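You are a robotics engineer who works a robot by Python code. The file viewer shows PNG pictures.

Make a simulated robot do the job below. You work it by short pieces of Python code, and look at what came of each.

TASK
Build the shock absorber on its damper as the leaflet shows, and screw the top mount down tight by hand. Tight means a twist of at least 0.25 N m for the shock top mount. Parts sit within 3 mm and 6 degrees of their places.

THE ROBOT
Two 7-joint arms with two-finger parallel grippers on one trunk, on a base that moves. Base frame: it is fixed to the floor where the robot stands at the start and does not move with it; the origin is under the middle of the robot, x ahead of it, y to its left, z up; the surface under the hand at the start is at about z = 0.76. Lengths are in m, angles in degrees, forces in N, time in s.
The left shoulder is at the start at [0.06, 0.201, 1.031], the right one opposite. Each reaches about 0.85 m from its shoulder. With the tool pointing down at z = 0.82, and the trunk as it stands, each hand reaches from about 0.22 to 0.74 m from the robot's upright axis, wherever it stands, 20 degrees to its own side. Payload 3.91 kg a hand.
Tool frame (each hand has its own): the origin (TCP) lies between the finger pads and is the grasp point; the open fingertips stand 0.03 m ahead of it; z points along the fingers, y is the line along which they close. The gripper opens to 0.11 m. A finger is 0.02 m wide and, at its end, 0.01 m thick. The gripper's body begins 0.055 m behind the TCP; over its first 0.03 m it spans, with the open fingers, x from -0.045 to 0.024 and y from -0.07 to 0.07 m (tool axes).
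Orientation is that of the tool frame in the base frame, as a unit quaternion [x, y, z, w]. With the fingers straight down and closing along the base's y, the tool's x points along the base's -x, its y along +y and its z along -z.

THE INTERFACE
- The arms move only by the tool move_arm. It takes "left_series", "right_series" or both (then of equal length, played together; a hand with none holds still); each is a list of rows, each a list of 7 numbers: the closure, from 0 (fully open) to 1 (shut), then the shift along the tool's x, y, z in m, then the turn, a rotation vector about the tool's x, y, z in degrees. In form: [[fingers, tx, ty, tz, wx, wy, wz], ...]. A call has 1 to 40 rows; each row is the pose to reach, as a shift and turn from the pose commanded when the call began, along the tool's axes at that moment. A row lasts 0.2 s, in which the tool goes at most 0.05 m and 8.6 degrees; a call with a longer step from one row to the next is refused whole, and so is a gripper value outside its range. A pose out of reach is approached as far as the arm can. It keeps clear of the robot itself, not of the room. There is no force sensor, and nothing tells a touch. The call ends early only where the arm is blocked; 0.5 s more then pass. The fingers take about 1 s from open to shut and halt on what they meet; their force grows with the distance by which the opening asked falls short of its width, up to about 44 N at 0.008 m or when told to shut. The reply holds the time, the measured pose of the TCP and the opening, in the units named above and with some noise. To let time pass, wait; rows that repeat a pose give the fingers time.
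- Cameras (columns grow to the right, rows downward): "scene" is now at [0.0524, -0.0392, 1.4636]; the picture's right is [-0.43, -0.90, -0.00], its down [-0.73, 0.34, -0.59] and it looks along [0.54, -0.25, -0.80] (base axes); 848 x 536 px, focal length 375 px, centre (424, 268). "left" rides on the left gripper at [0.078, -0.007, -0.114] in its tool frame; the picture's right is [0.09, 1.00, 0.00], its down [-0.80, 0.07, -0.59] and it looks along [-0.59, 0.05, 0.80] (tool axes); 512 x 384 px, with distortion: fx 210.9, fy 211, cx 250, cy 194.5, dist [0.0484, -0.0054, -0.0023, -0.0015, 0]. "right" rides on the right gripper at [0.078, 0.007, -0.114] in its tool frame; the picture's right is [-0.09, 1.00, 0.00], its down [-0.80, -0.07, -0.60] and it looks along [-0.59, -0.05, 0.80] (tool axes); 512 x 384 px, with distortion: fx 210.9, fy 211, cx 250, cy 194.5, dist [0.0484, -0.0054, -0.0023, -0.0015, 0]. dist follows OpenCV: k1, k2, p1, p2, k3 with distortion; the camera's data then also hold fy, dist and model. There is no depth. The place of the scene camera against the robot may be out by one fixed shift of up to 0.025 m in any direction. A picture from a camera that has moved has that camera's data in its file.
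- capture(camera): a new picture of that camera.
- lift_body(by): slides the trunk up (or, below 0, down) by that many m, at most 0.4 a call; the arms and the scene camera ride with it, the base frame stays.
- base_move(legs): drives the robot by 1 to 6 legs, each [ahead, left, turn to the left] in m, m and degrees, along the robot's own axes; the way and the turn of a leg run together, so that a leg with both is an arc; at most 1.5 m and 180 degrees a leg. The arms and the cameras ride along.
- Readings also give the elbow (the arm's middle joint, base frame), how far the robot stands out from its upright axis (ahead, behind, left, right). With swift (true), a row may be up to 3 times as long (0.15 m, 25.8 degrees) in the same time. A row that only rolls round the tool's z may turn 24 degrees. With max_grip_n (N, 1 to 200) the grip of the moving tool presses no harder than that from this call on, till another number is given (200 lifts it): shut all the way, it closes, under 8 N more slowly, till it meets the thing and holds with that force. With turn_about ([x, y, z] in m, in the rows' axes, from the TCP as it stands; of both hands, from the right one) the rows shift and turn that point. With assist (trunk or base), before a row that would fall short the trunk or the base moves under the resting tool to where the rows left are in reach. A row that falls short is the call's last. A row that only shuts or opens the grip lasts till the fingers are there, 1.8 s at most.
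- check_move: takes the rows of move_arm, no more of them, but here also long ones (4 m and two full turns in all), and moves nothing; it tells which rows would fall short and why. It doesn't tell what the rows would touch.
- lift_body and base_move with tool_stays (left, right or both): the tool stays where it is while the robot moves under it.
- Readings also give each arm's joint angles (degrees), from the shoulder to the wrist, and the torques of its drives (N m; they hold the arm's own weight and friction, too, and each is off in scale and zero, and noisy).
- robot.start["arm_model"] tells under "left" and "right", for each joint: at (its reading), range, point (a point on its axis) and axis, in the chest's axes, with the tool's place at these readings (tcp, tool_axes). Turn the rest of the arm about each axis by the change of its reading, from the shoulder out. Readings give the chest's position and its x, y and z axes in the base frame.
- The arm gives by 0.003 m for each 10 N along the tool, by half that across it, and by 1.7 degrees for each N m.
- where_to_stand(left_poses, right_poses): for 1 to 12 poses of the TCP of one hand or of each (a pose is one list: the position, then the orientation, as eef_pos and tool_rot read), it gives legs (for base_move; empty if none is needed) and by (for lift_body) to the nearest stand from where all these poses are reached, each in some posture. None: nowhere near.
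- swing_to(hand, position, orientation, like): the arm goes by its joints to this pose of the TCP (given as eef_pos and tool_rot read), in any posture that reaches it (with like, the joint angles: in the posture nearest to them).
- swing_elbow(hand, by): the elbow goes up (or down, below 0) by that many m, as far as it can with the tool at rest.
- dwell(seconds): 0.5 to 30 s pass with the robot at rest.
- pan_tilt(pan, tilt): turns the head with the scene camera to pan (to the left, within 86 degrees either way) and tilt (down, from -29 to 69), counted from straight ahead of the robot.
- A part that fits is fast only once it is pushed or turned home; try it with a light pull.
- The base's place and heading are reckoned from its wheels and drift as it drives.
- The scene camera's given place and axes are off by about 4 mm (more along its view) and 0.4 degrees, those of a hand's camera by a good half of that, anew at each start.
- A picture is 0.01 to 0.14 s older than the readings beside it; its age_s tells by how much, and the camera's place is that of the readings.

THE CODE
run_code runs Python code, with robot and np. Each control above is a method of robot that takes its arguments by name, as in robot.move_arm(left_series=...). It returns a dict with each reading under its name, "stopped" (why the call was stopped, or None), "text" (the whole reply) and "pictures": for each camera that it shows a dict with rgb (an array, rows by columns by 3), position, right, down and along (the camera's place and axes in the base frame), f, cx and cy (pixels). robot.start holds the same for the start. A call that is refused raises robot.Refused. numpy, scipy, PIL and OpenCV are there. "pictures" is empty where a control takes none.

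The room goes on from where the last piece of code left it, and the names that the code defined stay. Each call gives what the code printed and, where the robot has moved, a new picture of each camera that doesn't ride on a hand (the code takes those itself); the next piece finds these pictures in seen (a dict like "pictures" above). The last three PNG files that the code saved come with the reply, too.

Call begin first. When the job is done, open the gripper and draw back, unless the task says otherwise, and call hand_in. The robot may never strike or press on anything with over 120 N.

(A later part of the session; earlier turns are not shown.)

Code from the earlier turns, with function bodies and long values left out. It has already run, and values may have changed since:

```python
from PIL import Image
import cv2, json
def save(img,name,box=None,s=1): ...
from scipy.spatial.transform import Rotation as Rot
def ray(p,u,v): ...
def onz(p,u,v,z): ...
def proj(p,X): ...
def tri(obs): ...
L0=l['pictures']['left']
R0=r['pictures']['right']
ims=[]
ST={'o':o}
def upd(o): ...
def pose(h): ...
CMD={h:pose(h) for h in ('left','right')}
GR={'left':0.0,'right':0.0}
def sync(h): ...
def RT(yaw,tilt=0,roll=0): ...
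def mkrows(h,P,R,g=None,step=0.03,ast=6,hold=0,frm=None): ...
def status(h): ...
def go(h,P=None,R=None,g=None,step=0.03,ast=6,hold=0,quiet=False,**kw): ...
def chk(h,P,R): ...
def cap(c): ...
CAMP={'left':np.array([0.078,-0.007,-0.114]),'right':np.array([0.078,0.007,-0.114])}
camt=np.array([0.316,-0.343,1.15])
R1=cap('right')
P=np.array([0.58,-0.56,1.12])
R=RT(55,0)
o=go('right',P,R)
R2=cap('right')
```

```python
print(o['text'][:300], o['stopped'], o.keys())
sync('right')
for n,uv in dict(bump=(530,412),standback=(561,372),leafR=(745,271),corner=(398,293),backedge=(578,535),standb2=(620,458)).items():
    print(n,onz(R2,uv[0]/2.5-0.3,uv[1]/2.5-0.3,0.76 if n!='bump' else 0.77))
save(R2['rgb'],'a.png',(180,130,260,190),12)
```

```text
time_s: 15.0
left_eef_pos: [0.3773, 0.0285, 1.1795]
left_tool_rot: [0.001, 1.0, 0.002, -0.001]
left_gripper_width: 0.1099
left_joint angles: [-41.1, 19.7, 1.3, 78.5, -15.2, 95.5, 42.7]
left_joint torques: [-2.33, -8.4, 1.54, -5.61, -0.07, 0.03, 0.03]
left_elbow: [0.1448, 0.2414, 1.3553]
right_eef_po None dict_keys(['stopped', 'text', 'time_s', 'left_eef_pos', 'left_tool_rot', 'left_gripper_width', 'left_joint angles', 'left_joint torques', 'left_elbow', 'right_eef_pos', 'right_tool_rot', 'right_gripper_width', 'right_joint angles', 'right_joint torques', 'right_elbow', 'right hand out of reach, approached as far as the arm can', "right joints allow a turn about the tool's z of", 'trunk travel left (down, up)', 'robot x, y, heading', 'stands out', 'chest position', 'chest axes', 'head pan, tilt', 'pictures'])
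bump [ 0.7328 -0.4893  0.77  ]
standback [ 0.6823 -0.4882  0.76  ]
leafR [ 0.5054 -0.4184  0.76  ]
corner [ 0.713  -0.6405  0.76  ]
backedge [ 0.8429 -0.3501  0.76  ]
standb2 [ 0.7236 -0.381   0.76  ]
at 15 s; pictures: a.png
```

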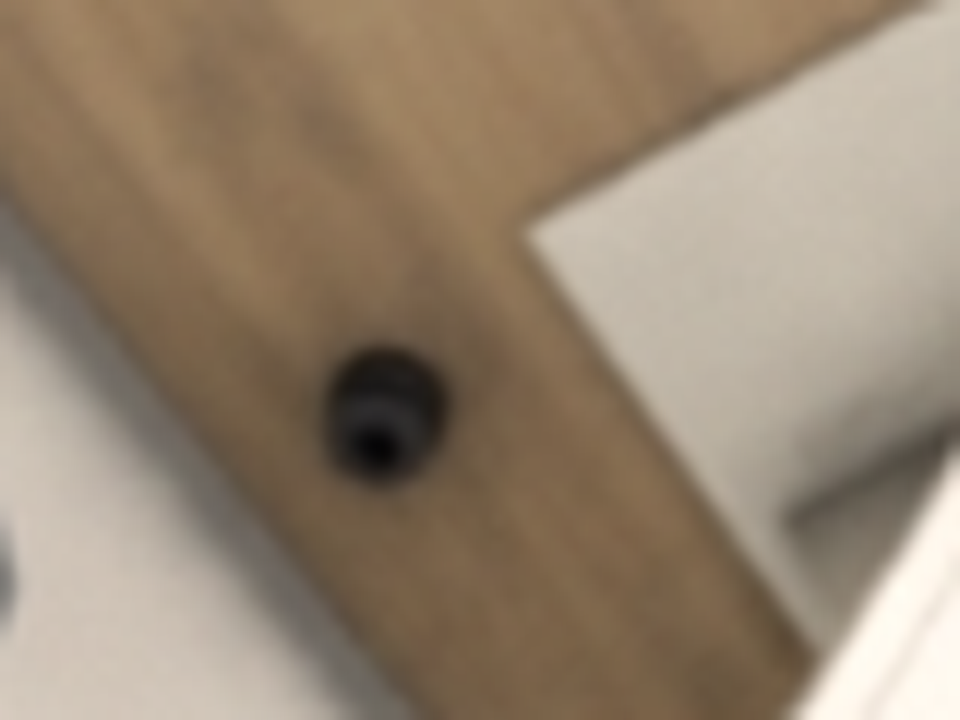

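```python
def go(h,P=None,R=None,g=None,step=0.03,ast=6,hold=0,quiet=False,check=True,**kw):
    P=CMD[h][0] if P is None else np.array(P,float); R=CMD[h][1] if R is None else R
    rows=mkrows(h,P,R,g,step,ast,hold)
    if len(rows)>40:
        p0,Ra=CMD[h]; Rm=Ra*Rot.from_rotvec((Ra.inv()*R).as_rotvec()/2)
        o=go(h,(p0+P)/2,Rm,g,step,ast,0,True,check,**kw)
        return go(h,P,R,g,step,ast,hold,quiet,check,**kw)
    if check and (np.linalg.norm(P-CMD[h][0])>0.01 or (CMD[h][1].inv()*R).magnitude()>0.05):
        t=robot.check_move(**{h+'_series':rows})['text']
        if 'every row is in reach' not in t: raise RuntimeError(t)
    o=upd(robot.move_arm(**{h+'_series':rows},**kw))
    if g is not None: GR[h]=g
    CMD[h]=(P.copy(),R)
    odd=[k for k in o if 'reach' in k or 'short' in k or 'block' in k]
    if o['stopped'] or odd:
        print('STOPPED',o['stopped'],[(k,o[k]) for k in odd]); status(h); sync(h); raise RuntimeError('stopped')
    elif not quiet: status(h)
    return o
TH=np.radians(-22.2); U=np.array([np.cos(TH),np.sin(TH),0]); V=np.array([-np.sin(TH),np.cos(TH),0]); Z=np.array([0,0,1.])
def uvz(X): X=np.array(X); return np.array([X@U,X@V,X[2]])
def xyz(u,v,z): return u*U+v*V+z*Z
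print(uvz(CMD['right'][0]))
go('right',xyz(0.68,-0.33,1.10),RT(25,35))
R3=cap('right'); save(R3['rgb'],'a.png',None,2.5)
go('right',xyz(0.58,-0.36,1.08),RT(10,35))
R4=cap('right'); save(R4['rgb'],'b.png',None,2.5)
S1=cap('scene'); save(S1['rgb'],'c.png',None,2)
```

```text
[ 0.6941 -0.2878  1.128 ]
right t 17.4 p [ 0.5069 -0.5626  1.1004] err mm [ 2.  -0.1  0.4] rot err [-0.09  0.08 -0.2 ] w 0.1102 q [50.4, 26.6, 15.7, 52.8, 9.3, 74.4, -68.8] tq [-3.0, -15.86, 1.55, -6.4, 0.45, -0.08, 0.14] chest z 1.0317
right t 18.7 p [ 0.4006 -0.5493  1.0779] err mm [-0.4  3.2 -2.1] rot err [-0.1  -0.2   0.31] w 0.1102 q [61.5, 6.9, 12.4, 84.6, 19.9, 57.8, -72.3] tq [-1.78, -11.83, 1.2, -6.56, 0.44, -0.08, 0.16] chest z 1.0309
at 19 s; pictures: scene, a.png, b.png, c.png
```

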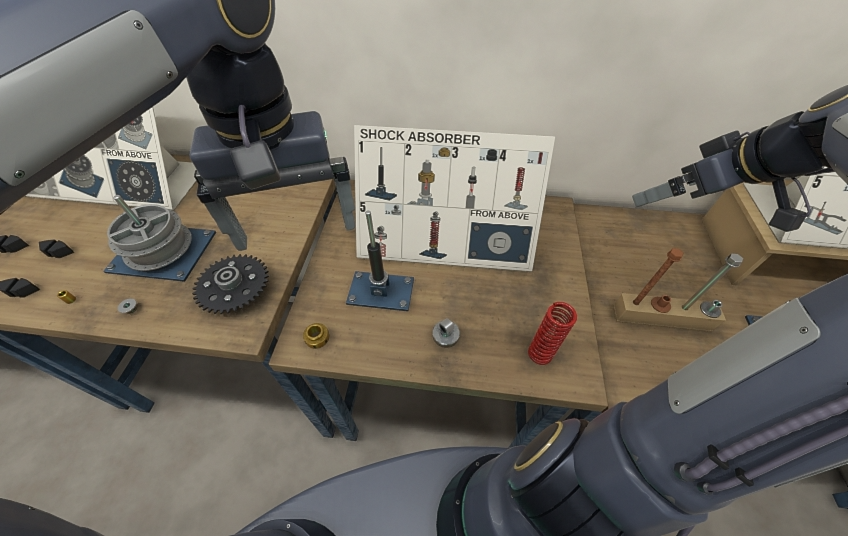

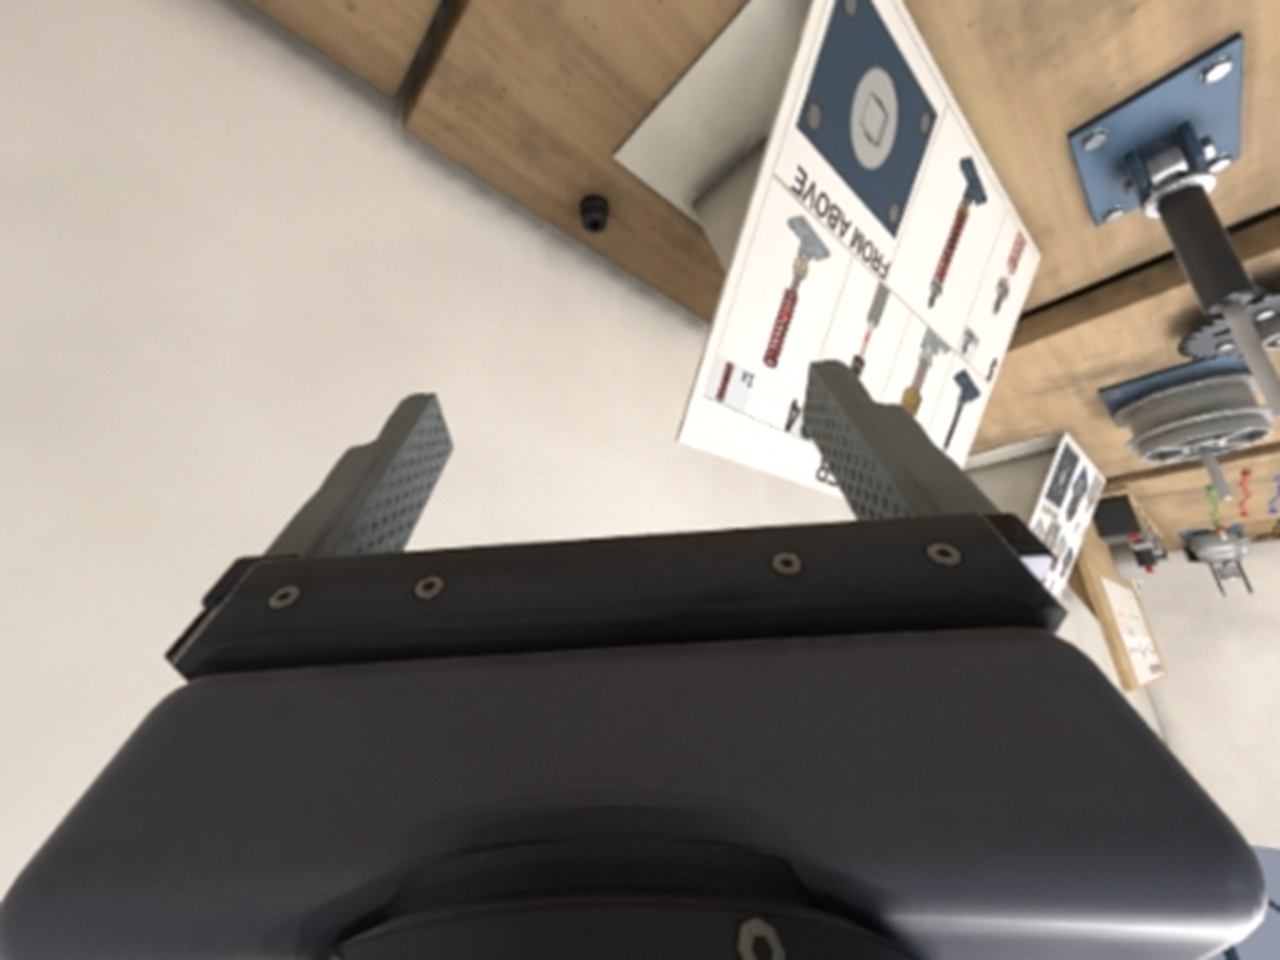

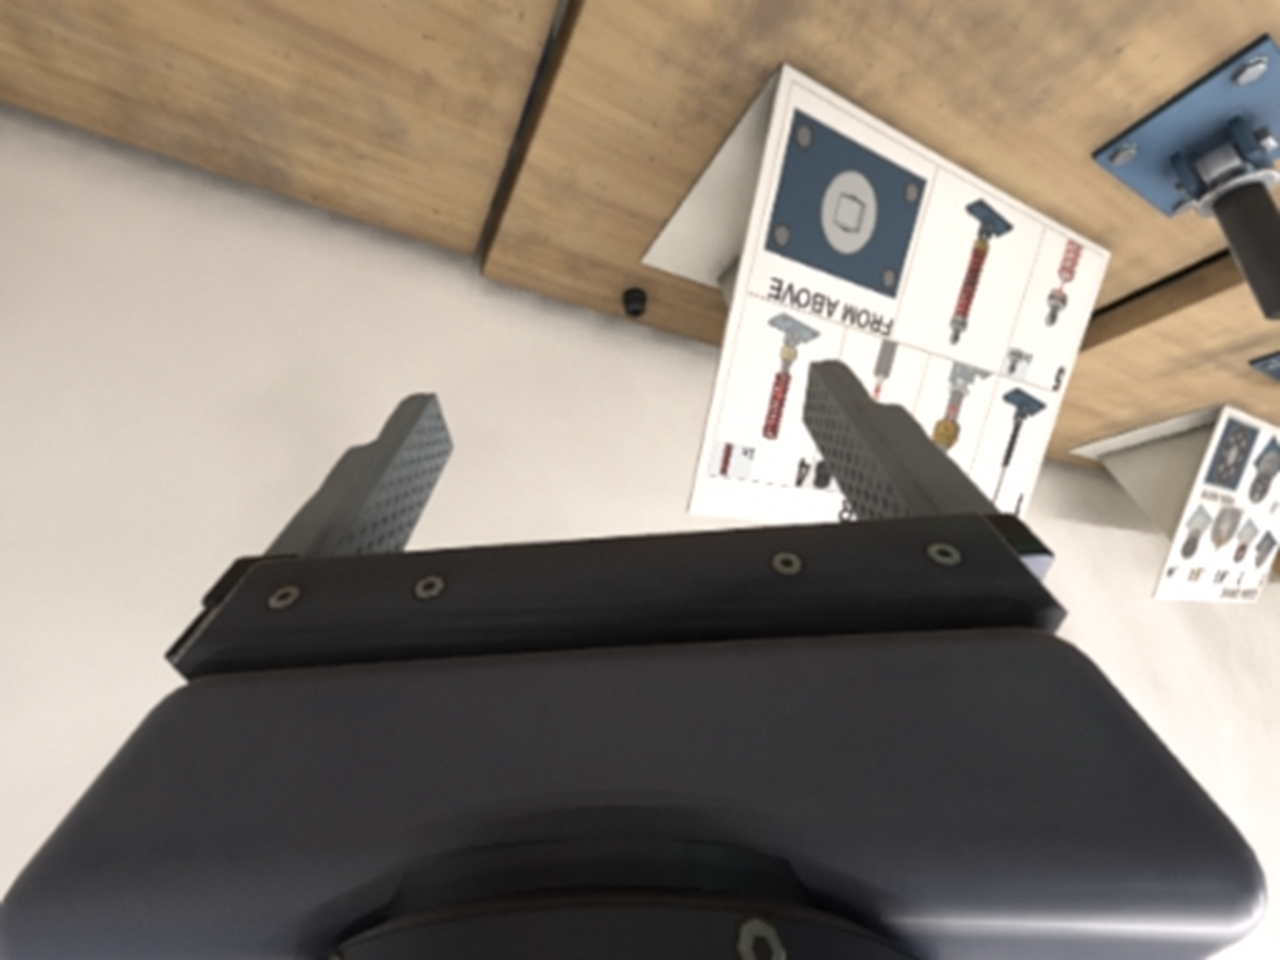

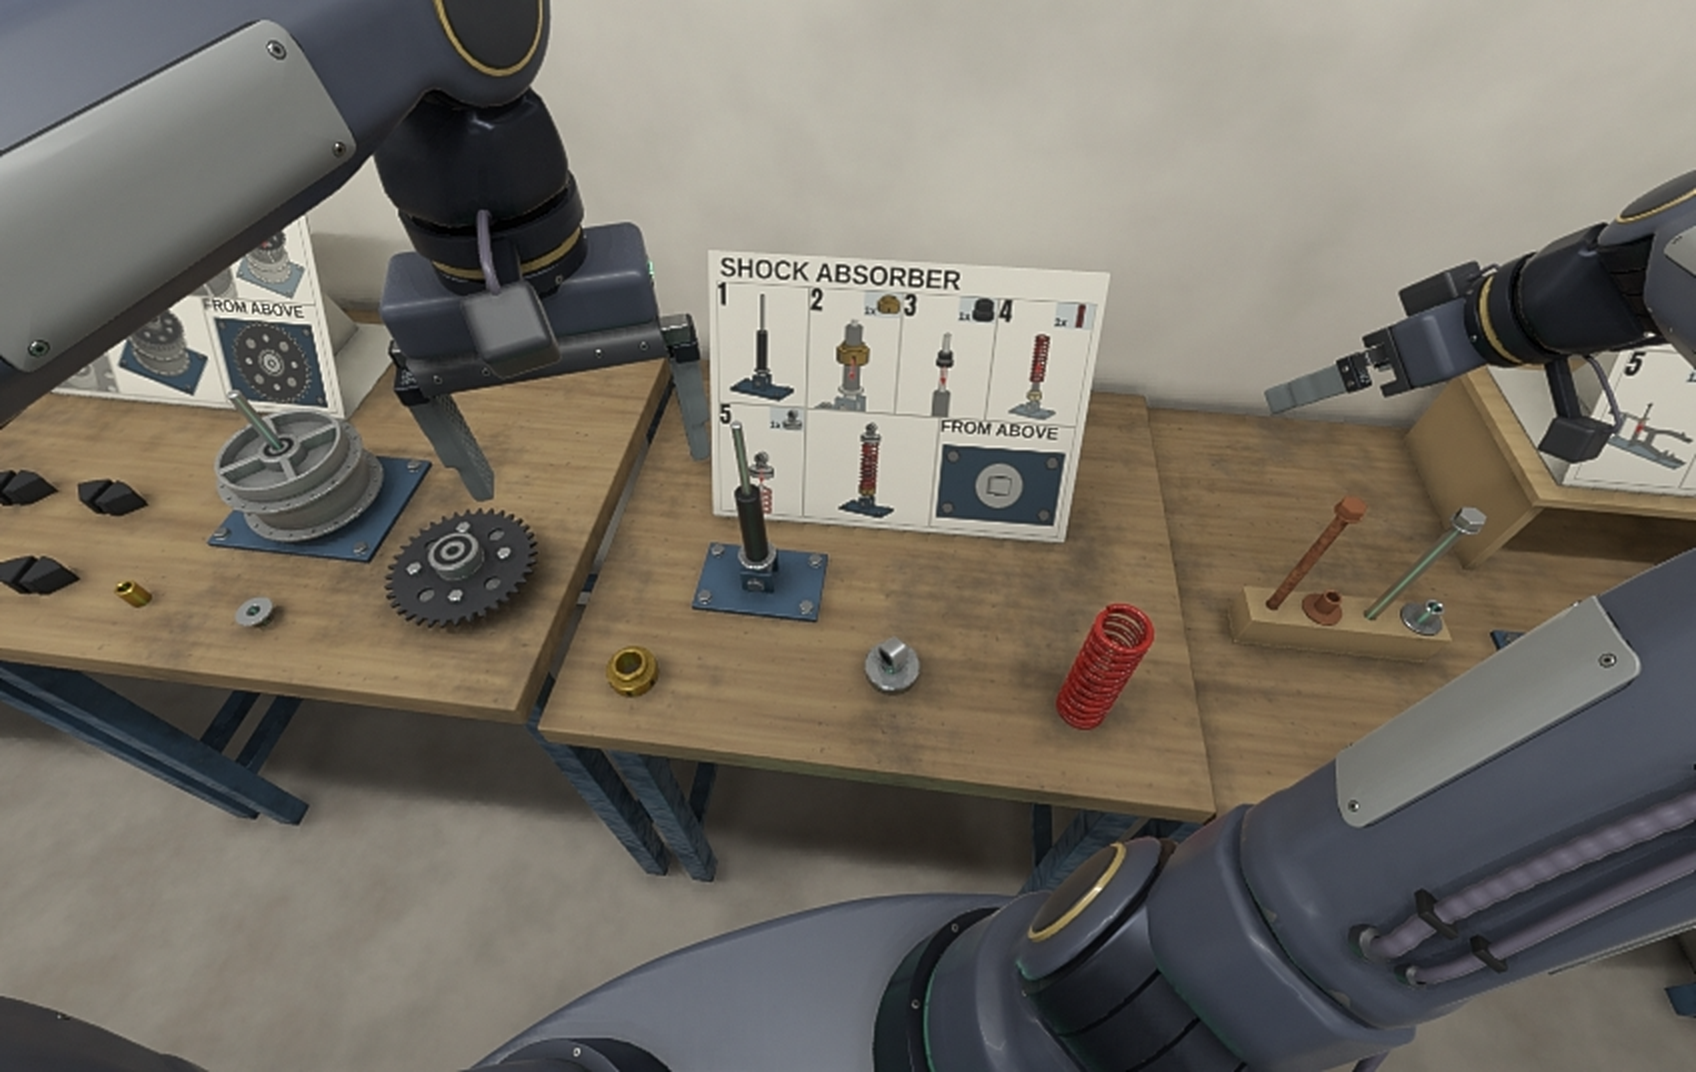

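```python
def T(*obs,name=''):
    X,e=tri([(p,(u+0.5)/s-0.5,(v+0.5)/s-0.5) for p,u,v,s in obs]); print(name,X,'uvz',uvz(X),'res mm',np.round(np.array(e)*1000,1)); return X
T((R3,679,440,2.5),(R4,689,513,2.5),name='leaf top R'); T((R3,679,440,2.5),(R4,689,513,2.5),(S1,1109,273,2),name='leaf top R')
T((R2,745,271,2.5),(R4,785,64,2.5),name='leaf bot R')
T((R2,561,372,2.5),(R3,613,156,2.5),(R4,641,263,2.5),name='stand back')
T((R2,530,412,2.5),(R3,594,213,2.5),(R4,635,302,2.5),name='bump')
T((R2,398,293,2.5),(R3,406,128,2.5),(R4,483,274,2.5),name='corner')
T((R3,1040,258,2.5),(R4,1111,253,2.5),(S1,714,514,2),name='leaf bot L')
T((R0,970-768,183,1.5),(S1,1351,510,2),name='rust bolt')
T((R0,862-768,151,1.5),(S1,1470,518,2),name='bolt')
for n,uv in dict(shelf=(1468,567),shelfb=(1406,435)).items(): print(n,uvz(onz(S1,uv[0]/2,uv[1]/2,0.76)))
for n,uv in dict(leg1=(703,880),leg0=(655,872)).items(): print(n,uvz(onz(S1,uv[0]/2,uv[1]/2,0.0)))
save(R0['rgb'],'a.png',(260,0,440,60),6)
save(L0['rgb'],'b.png',(180,0,360,60),6)
for ps,tl in [(50,50),(45,45),(35,40),(55,30),(30,50)]:
    R=RT(ps-22.2,tl); P=xyz(0.863,-0.176,0.772)-R.apply([0,0,0.02])
    print(ps,tl,robot.where_to_stand(right_poses=[list(P)+list(R.as_quat())])['text'])
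```

```text
leaf top R [ 0.6468 -0.4719  1.0221] uvz [ 0.7771 -0.1925  1.0221] res mm [0.4 0.4]
leaf top R [ 0.6591 -0.4671  1.0178] uvz [ 0.7868 -0.1835  1.0178] res mm [2.1 1.8 0.9]
leaf bot R [ 0.5051 -0.4193  0.7636] uvz [ 0.6261 -0.1973  0.7636] res mm [0.3 0.3]
stand back [ 0.6801 -0.4896  0.7666] uvz [ 0.8147 -0.1963  0.7666] res mm [0.6 1.2 0.7]
bump [ 0.7342 -0.4888  0.7686] uvz [ 0.8645 -0.1752  0.7686] res mm [0.6 1.1 0.9]
corner [ 0.7145 -0.6405  0.7586] uvz [ 0.9036 -0.323   0.7586] res mm [0.8 1.7 1.1]
leaf bot L [ 0.6631 -0.0178  0.759 ] uvz [0.6207 0.2341 0.759 ] res mm [0.7 1.8 2.5]
rust bolt [ 0.3587 -0.5839  0.9412] uvz [ 0.5527 -0.4051  0.9412] res mm [6.1 6.1]
bolt [ 0.3161 -0.6633  0.9578] uvz [ 0.5433 -0.4947  0.9578] res mm [5.8 5.8]
shelf [ 0.6523 -0.6477  0.76  ]
shelfb [ 0.8693 -0.6476  0.76  ]
leg1 [0.373  0.3055 0.    ]
leg0 [0.3755 0.3962 0.    ]
50 50 legs: [[0.075, -0.075, 0.0], [0.0, 0.0, 15.0]]
by: 0.0
45 45 legs: [[0.15, 0.0, 0.0]]
by: 0.0
35 40 legs: [[0.075, -0.075, 0.0]]
by: 0.0
55 30 legs: [[0.15, -0.075, 0.0]]
by: -0.2
30 50 legs: [[0.075, -0.075, 0.0]]
by: 0.0
at 19 s; pictures: scene, a.png, b.png
```

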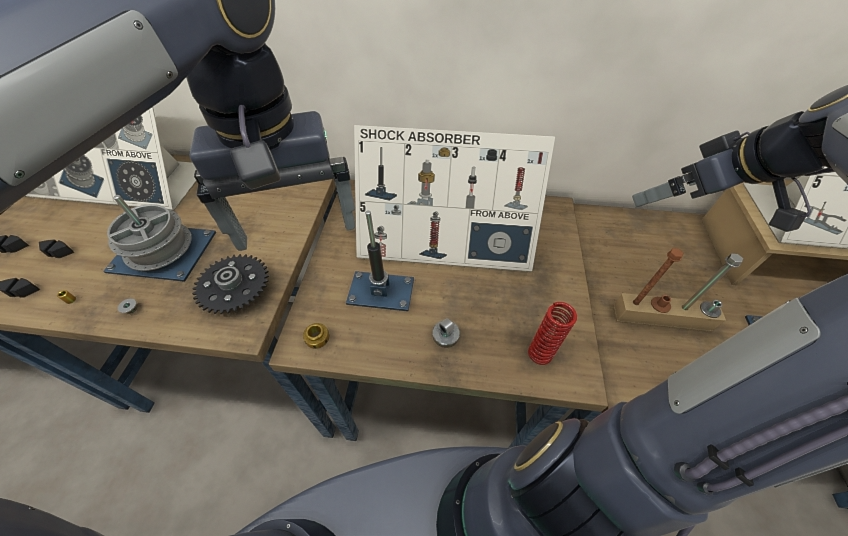

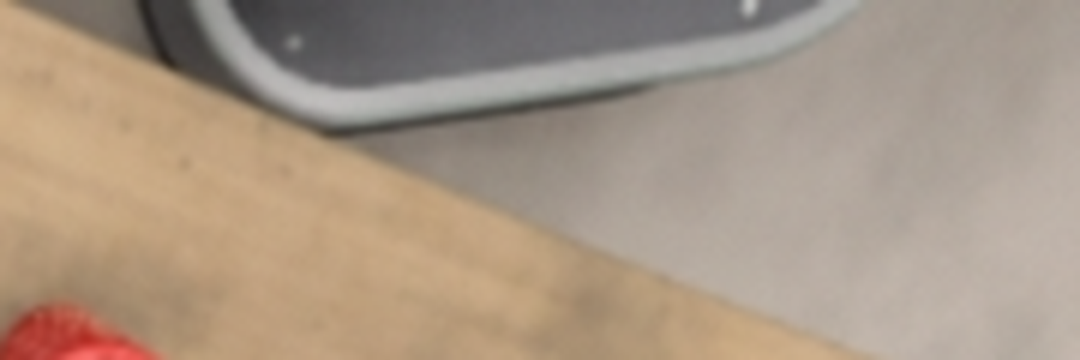

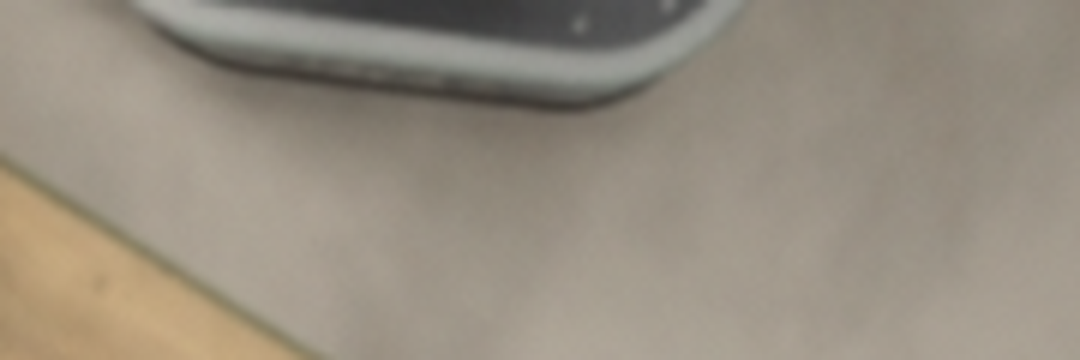

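```python
X=T((R0,260*6+748,8,6),(L0,180*6+580,24,6),(R1,944,163,2.5),name='screw FL')
zb=X[2]
for p,pts,s,off in [(R1,[(717,107),(944,163),(982,148),(1017,110),(1062,20),(1050,70),(1000,155),(940,188),(880,187),(700,120),(695,10),(684,10)],2.5,0),(R0,[(150,20),(200,70),(330,128),(650,85),(780,55),(860,5)],6,260*6),(L0,[(130,5),(240,68),(580,108),(740,10)],6,180*6)]:
    for u,v in pts: print((u,v),onz(p,(u+off)/s,v/s,zb))
```

```text
screw FL [0.2089 0.1105 0.2384] uvz [0.1517 0.1812 0.2384] res mm [3.8 2.2 1.9]
(717, 107) [ 0.1083 -0.2102  0.2384]
(944, 163) [0.2088 0.1133 0.2384]
(982, 148) [0.1964 0.1628 0.2384]
(1017, 110) [0.1569 0.2013 0.2384]
(1062, 20) [0.0656 0.2373 0.2384]
(1050, 70) [0.117  0.2347 0.2384]
(1000, 155) [0.2078 0.1892 0.2384]
(940, 188) [0.2397 0.1125 0.2384]
(880, 187) [0.229  0.0265 0.2384]
(700, 120) [ 0.121  -0.2345  0.2384]
(695, 10) [ 0.0018 -0.238   0.2384]
(684, 10) [ 0.0004 -0.2525  0.2384]
(150, 20) [ 0.1807 -0.2497  0.2384]
(200, 70) [ 0.2059 -0.2182  0.2384]
(330, 128) [ 0.2411 -0.1348  0.2384]
(650, 85) [0.242  0.0608 0.2384]
(780, 55) [0.237  0.1359 0.2384]
(860, 5) [0.2198 0.1759 0.2384]
(130, 5) [ 0.2248 -0.1588  0.2384]
(240, 68) [ 0.2458 -0.0932  0.2384]
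(580, 108) [0.2448 0.1191 0.2384]
(740, 10) [0.194  0.2082 0.2384]
at 19 s; pictures: none, as the robot has not moved
```

```python
go('right',xyz(0.62,-0.2,1.10),RT(-10,35))
go('right',xyz(0.68,-0.02,1.06),RT(-15,38))
R5=cap('right'); save(R5['rgb'][::-1,::-1].copy(),'a.png',(0,150,512,384),3)
go('right',xyz(0.68,0.0,1.09),RT(0,25))
R6=cap('right'); save(R6['rgb'][::-1,::-1].copy(),'b.png',(0,150,512,384),3)
```

```text
right t 20.4 p [ 0.5011 -0.418   1.102 ] err mm [2.6 1.4 2. ] rot err [-0.09 -0.04 -0.01] w 0.1102 q [36.0, 5.5, 20.4, 93.0, -20.5, 42.0, -2.4] tq [-1.57, -10.53, 1.91, -6.27, 0.08, -0.69, 0.06] chest z 1.0309
right t 22.6 p [ 0.6211 -0.2731  1.0587] err mm [-0.9  2.3 -1.3] rot err [-0.27  0.14 -0.04] w 0.1102 q [9.1, 26.9, 18.6, 85.1, -57.6, 44.4, 47.1] tq [-3.56, -12.93, 2.45, -6.29, -0.29, -0.5, 0.04] chest z 1.0309
right t 23.9 p [ 0.6315 -0.2557  1.0886] err mm [ 1.9  1.2 -1.4] rot err [-0.14 -0.07  0.09] w 0.1102 q [12.4, 33.0, 28.1, 67.0, -41.5, 64.2, 16.4] tq [-4.8, -14.84, 2.76, -5.74, -0.19, -0.37, 0.16] chest z 1.0309
at 24 s; pictures: scene, a.png, b.png
```

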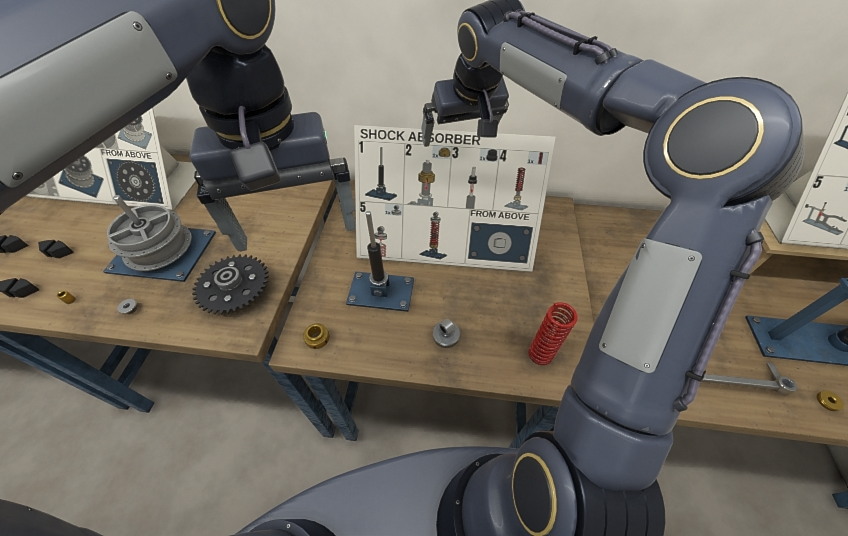

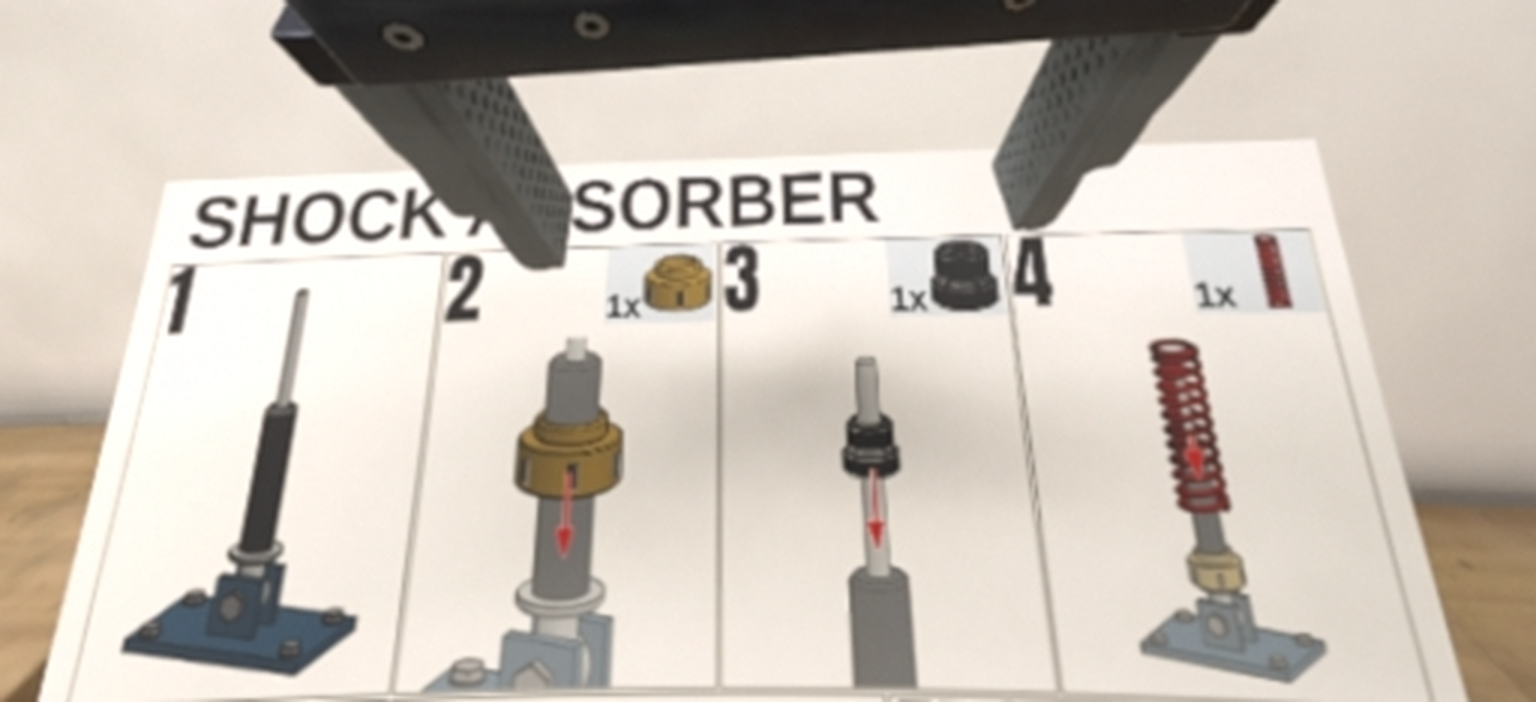

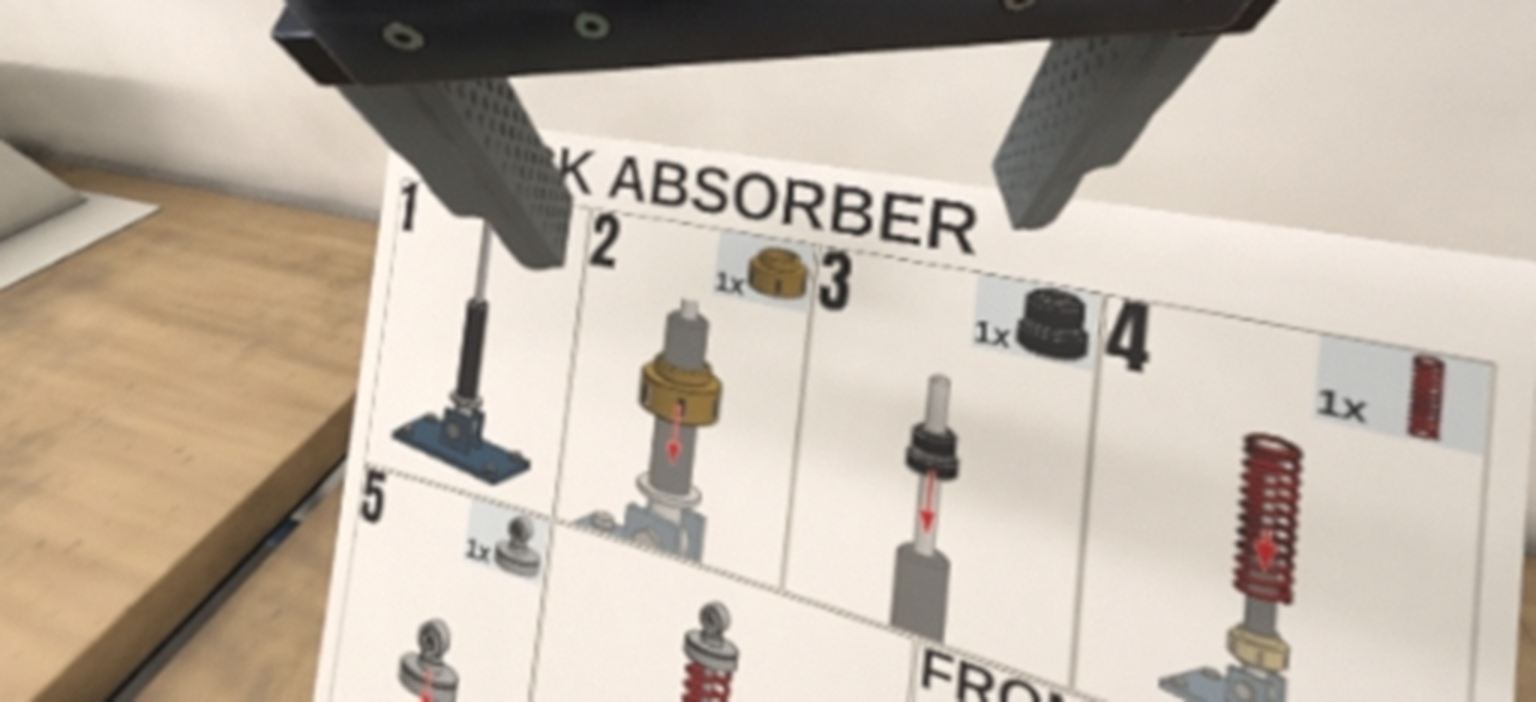

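```python
go('right',xyz(0.58,-0.10,1.06),RT(-15,25))
R7=cap('right'); save(R7['rgb'][::-1,::-1].copy(),'a.png',(0,150,512,384),3)
go('right',xyz(0.62,-0.29,1.09),RT(20,35))
o=upd(robot.base_move(legs=[[0.07,-0.045,0]])); print(o['text'])
sync('left');sync('right'); print(uvz(CMD['right'][0]))
```

```text
right t 25.3 p [ 0.4988 -0.3124  1.06  ] err mm [-0.4 -0.7  0. ] rot err [0.02 0.18 0.16] w 0.1102 q [21.3, 10.6, 22.7, 98.7, -37.7, 51.1, 29.5] tq [-2.85, -10.02, 2.15, -5.85, -0.12, -0.29, 0.07] chest z 1.0309
right t 27.1 p [ 0.4654 -0.5024  1.0925] err mm [0.9 0.4 2.5] rot err [-0.12 -0.12  0.36] w 0.1102 q [57.9, 12.3, 23.2, 78.2, 10.7, 60.6, -65.5] tq [-2.22, -13.34, 1.83, -6.53, 0.43, -0.28, 0.14] chest z 1.0314
time_s: 28.5
left_eef_pos: [0.448, -0.0178, 1.1795]
left_tool_rot: [0.0, 1.0, 0.002, -0.001]
left_gripper_width: 0.1099
left_joint angles: [-41.0, 19.9, 1.3, 78.3, -15.2, 95.5, 42.6]
left_joint torques: [-2.35, -9.35, 1.46, -5.38, -0.08, 0.16, 0.03]
left_elbow: [0.217, 0.1939, 1.3573]
right_eef_pos: [0.5382, -0.5483, 1.0924]
right_tool_rot: [-0.169, 0.939, 0.052, 0.297]
right_gripper_width: 0.1102
right_joint angles: [57.7, 12.4, 23.2, 78.0, 10.5, 60.6, -65.1]
right_joint torques: [-1.89, -13.73, 2.02, -6.02, 0.6, -0.17, 0.05]
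right_elbow: [0.1716, -0.4185, 1.3195]
trunk travel left (down, up): [-0.475, 0.115]
robot x, y, heading: [0.0709, -0.0474, 0.3]
stands out: [0.513, 0.287, 0.314, 0.602]
chest position: [0.0736, -0.0478, 1.0304]
chest axes: [[1.0, 0.0023, -0.0019], [-0.0022, 1.0, 0.0015], [0.0019, -0.0015, 1.0]]
head pan, tilt: [-15.1, 52.1]
[ 0.7055 -0.3043  1.0924]
at 28 s; pictures: scene, a.png
```

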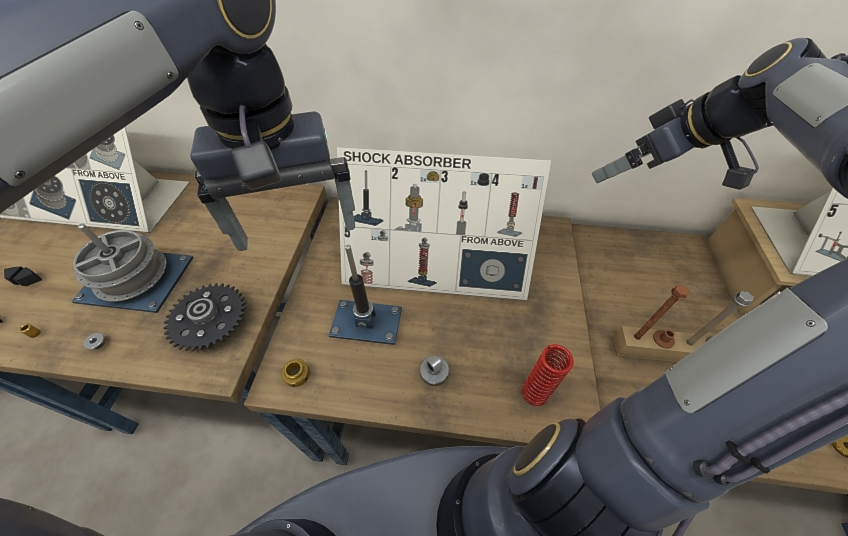

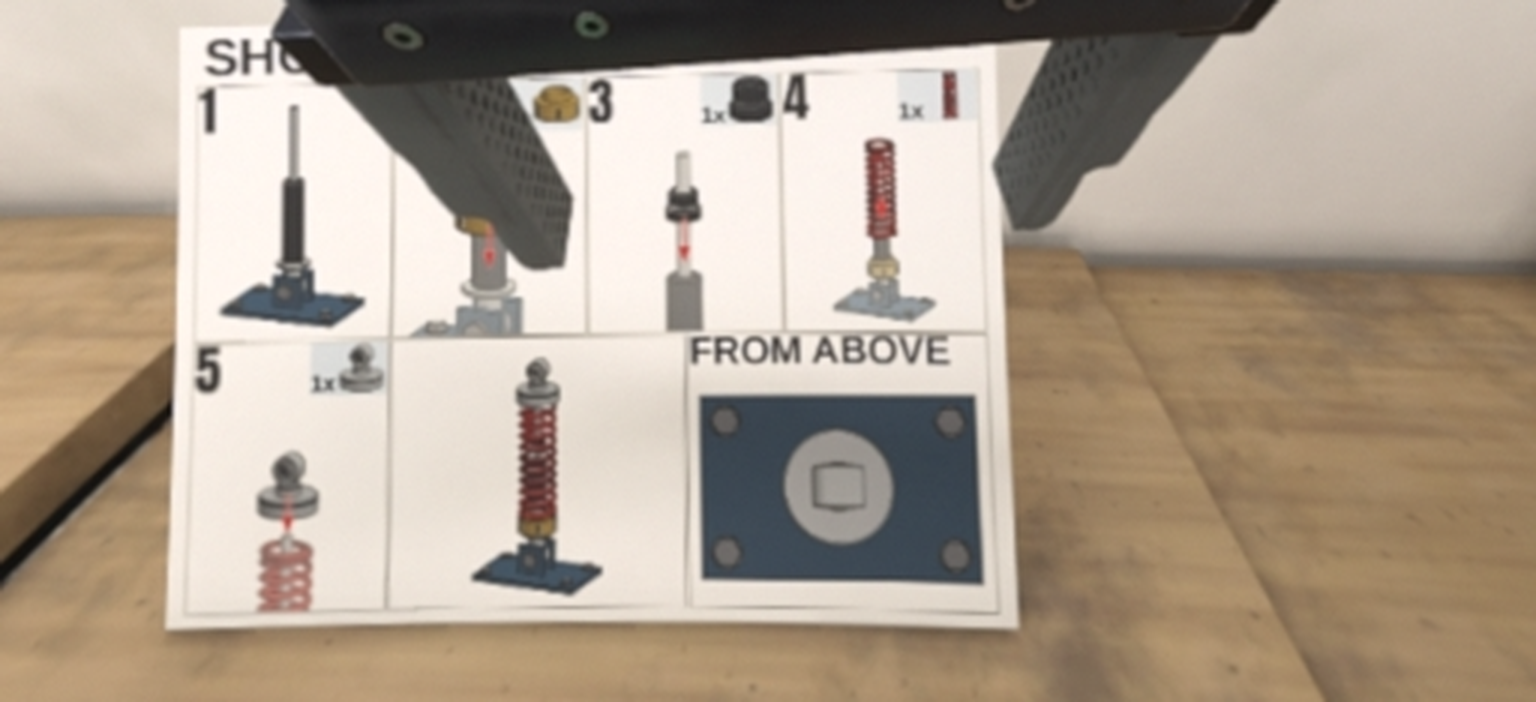

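```python
Rb=RT(27.8,40)
go('right',xyz(0.78,-0.30,1.04),Rb,g=0.5); print(uvz(ST['o']['right_elbow']))
go('right',xyz(0.80,-0.27,0.92),Rb); print(uvz(ST['o']['right_elbow']))
B1=cap('right'); save(B1['rgb'][::-1,::-1].copy(),'a.png',(0,150,512,384),3)
print(proj(B1,[0.7342,-0.4888,0.7686]))
```

```text
right t 29.7 p [ 0.6106 -0.574   1.0392] err mm [ 1.8 -1.5 -0.8] rot err [-0.06 -0.02  0.13] w 0.0551 q [54.6, 30.0, 24.6, 62.9, 9.6, 61.4, -72.7] tq [-2.48, -16.68, 2.81, -5.45, 0.68, -0.22, 0.09] chest z 1.0304
[ 0.3935 -0.356   1.2572]
right t 31.2 p [ 0.6378 -0.5536  0.9188] err mm [-0.9 -1.3 -1.2] rot err [-0.13 -0.04 -0.01] w 0.0551 q [53.8, 40.4, 24.0, 69.2, 9.0, 45.8, -77.6] tq [-3.5, -17.82, 3.06, -5.31, 0.45, -0.06, 0.14] chest z 1.0304
[ 0.4357 -0.3675  1.2118]
[[257.1863  99.7799]]
at 31 s; pictures: scene, a.png
```

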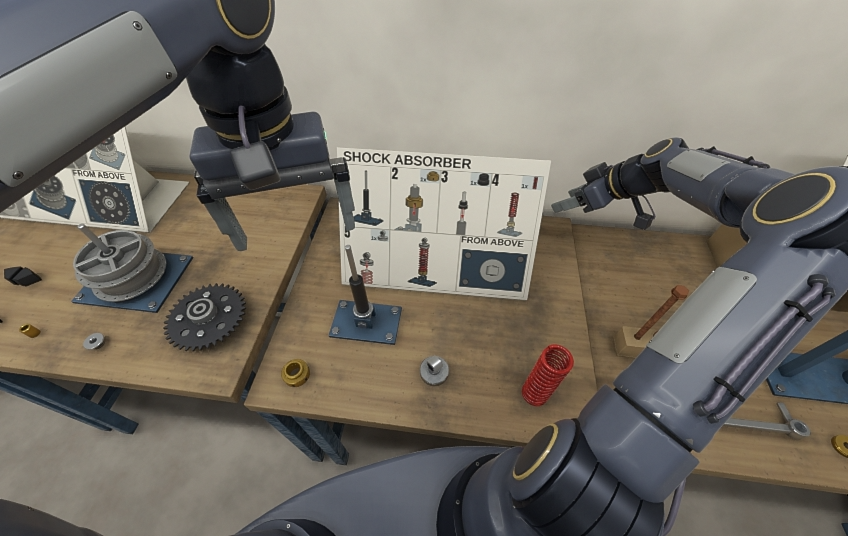

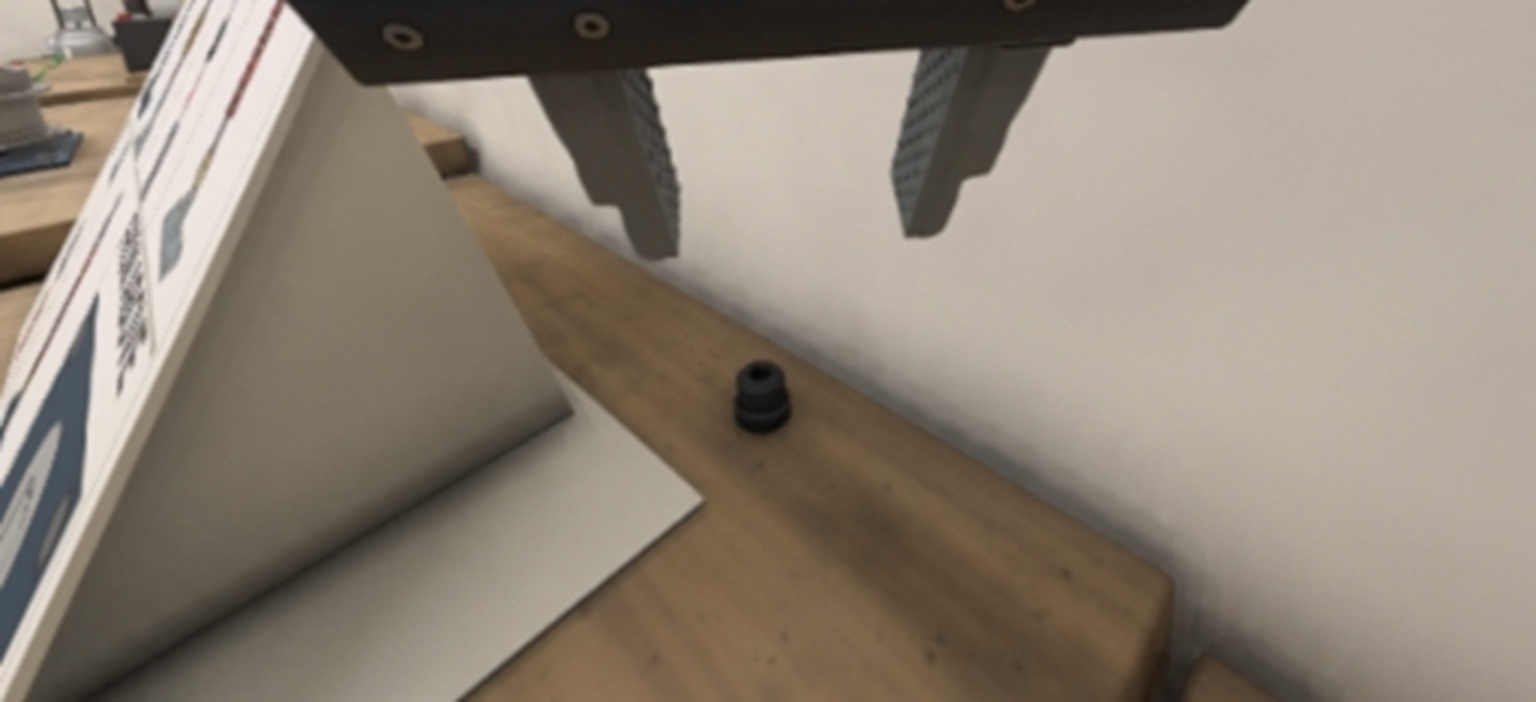

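```python
from PIL import ImageDraw
def rect(p,C,hw=0.03,zr=(-0.03,0.03),ppm=8,gain=1.0,circ=None,grid=True,gamma=1.0):
    """view on the vertical plane through C facing the camera; ticks in mm (lateral rel. to C, absolute z)"""
    C=np.array(C,float); d=C-p['position']; d[2]=0; d/=np.linalg.norm(d); rt=np.array([d[1],-d[0],0])
    xs=np.arange(-hw*1000*ppm,hw*1000*ppm+1)/ppm/1000; zs=np.arange(zr[1]*1000*ppm,zr[0]*1000*ppm-1,-1)/ppm/1000
    X=C+xs[None,:,None]*rt+zs[:,None,None]*Z
    uv=fproj(p,X.reshape(-1,3)).reshape(len(zs),len(xs),2).astype(np.float32)
    im=cv2.remap(p['rgb'],uv[...,0],uv[...,1],cv2.INTER_CUBIC)
    im=np.clip(255*(im/255.*gain)**gamma,0,255).astype(np.uint8)
    I=Image.fromarray(im);D=ImageDraw.Draw(I)
    if grid:
        for mm in range(-int(hw*200)*5,int(hw*1000)+1,5):
            x=(mm+hw*1000)*ppm; D.line([x,0,x,12 if mm%10==0 else 6],fill=(0,255,255)); D.line([x,I.height-(12 if mm%10==0 else 6),x,I.height],fill=(0,255,255))
            if mm%10==0: D.text((x+2,12),str(mm),fill=(0,255,255))
        for mm in range(int(np.ceil((C[2]+zr[0])*200))*5,int((C[2]+zr[1])*1000)+1,5):
            y=((C[2]+zr[1])*1000-mm)*ppm; D.line([0,y,12 if mm%10==0 else 6,y],fill=(0,255,255))
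            if mm%10==0: D.text((14,y-5),str(mm),fill=(0,255,255))
    for cc in circ or []:
        c,r=cc[:2]; col=cc[2] if len(cc)>2 else (0,255,0)
        a=np.linspace(0,2*np.pi,48,endpoint=False); Q=np.array(c)+r*np.stack([np.cos(a),np.sin(a),0*a],1)
        o_=p['position']; t=((C-o_)@d)/((Q-o_)@d); Q=o_+(Q-o_)*t[:,None]
        for q in Q:
            x=((q-C)@rt+hw)*1000*ppm; y=(C[2]+zr[1]-q[2])*1000*ppm; D.ellipse([x-1,y-1,x+1,y+1],fill=col)
    return np.array(I)
def fproj(p,X):
    X=np.atleast_2d(X)-np.array(p['position']); z=X@p['along']; x=X@p['right']/z; y=X@p['down']/z
    if 'dist' in p:
        k1,k2,p1,p2,k3=p['dist']; r2=x*x+y*y; f=1+k1*r2+k2*r2*r2+k3*r2**3
        x,y=x*f+2*p1*x*y+p2*(r2+2*x*x), y*f+p1*(r2+2*y*y)+2*p2*x*y
    return np.stack([p['f']*x+p['cx'],p.get('fy',p['f'])*y+p['cy']],1)
def hs(*ims):
    H=max(i.shape[0] for i in ims); return np.hstack([np.pad(i,((0,H-i.shape[0]),(0,4),(0,0))) for i in ims])
def flip(p,name,s=3): save(p['rgb'][::-1,::-1].copy(),name,(0,150,512,384),s)
def uf(x,y,s=3): return 511-((x+0.5)/s-0.5), 383-(150+(y+0.5)/s-0.5)
print('wedge',uvz(onz(B1,*uf(573,412),0.764)),'stand',uvz(onz(B1,*uf(705,499),0.764)),'corner',uvz(onz(B1,*uf(1170,578),0.76)))
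go('right',xyz(0.828,-0.222,0.835),Rb); print(uvz(ST['o']['right_elbow']))
B2=cap('right'); flip(B2,'a.png')
C=np.array([0.7342,-0.4888,0.77])
save(hs(rect(B1,C,gamma=0.6,ppm=10),rect(B2,C,gamma=0.6,ppm=10)),'b.png')
```

```text
wedge [ 0.8058 -0.1112  0.764 ] stand [ 0.8179 -0.1945  0.764 ] corner [ 0.9051 -0.3222  0.76  ]
right t 33.0 p [ 0.6813 -0.5179  0.8331] err mm [-1.4  0.5 -1.9] rot err [-0.13 -0.04 -0.01] w 0.0551 q [48.7, 52.1, 22.4, 66.2, 7.1, 36.6, -77.6] tq [-4.29, -18.55, 3.09, -4.02, 0.39, -0.15, 0.14] chest z 1.0304
[ 0.4758 -0.3518  1.1592]
at 33 s; pictures: scene, a.png, b.png
```

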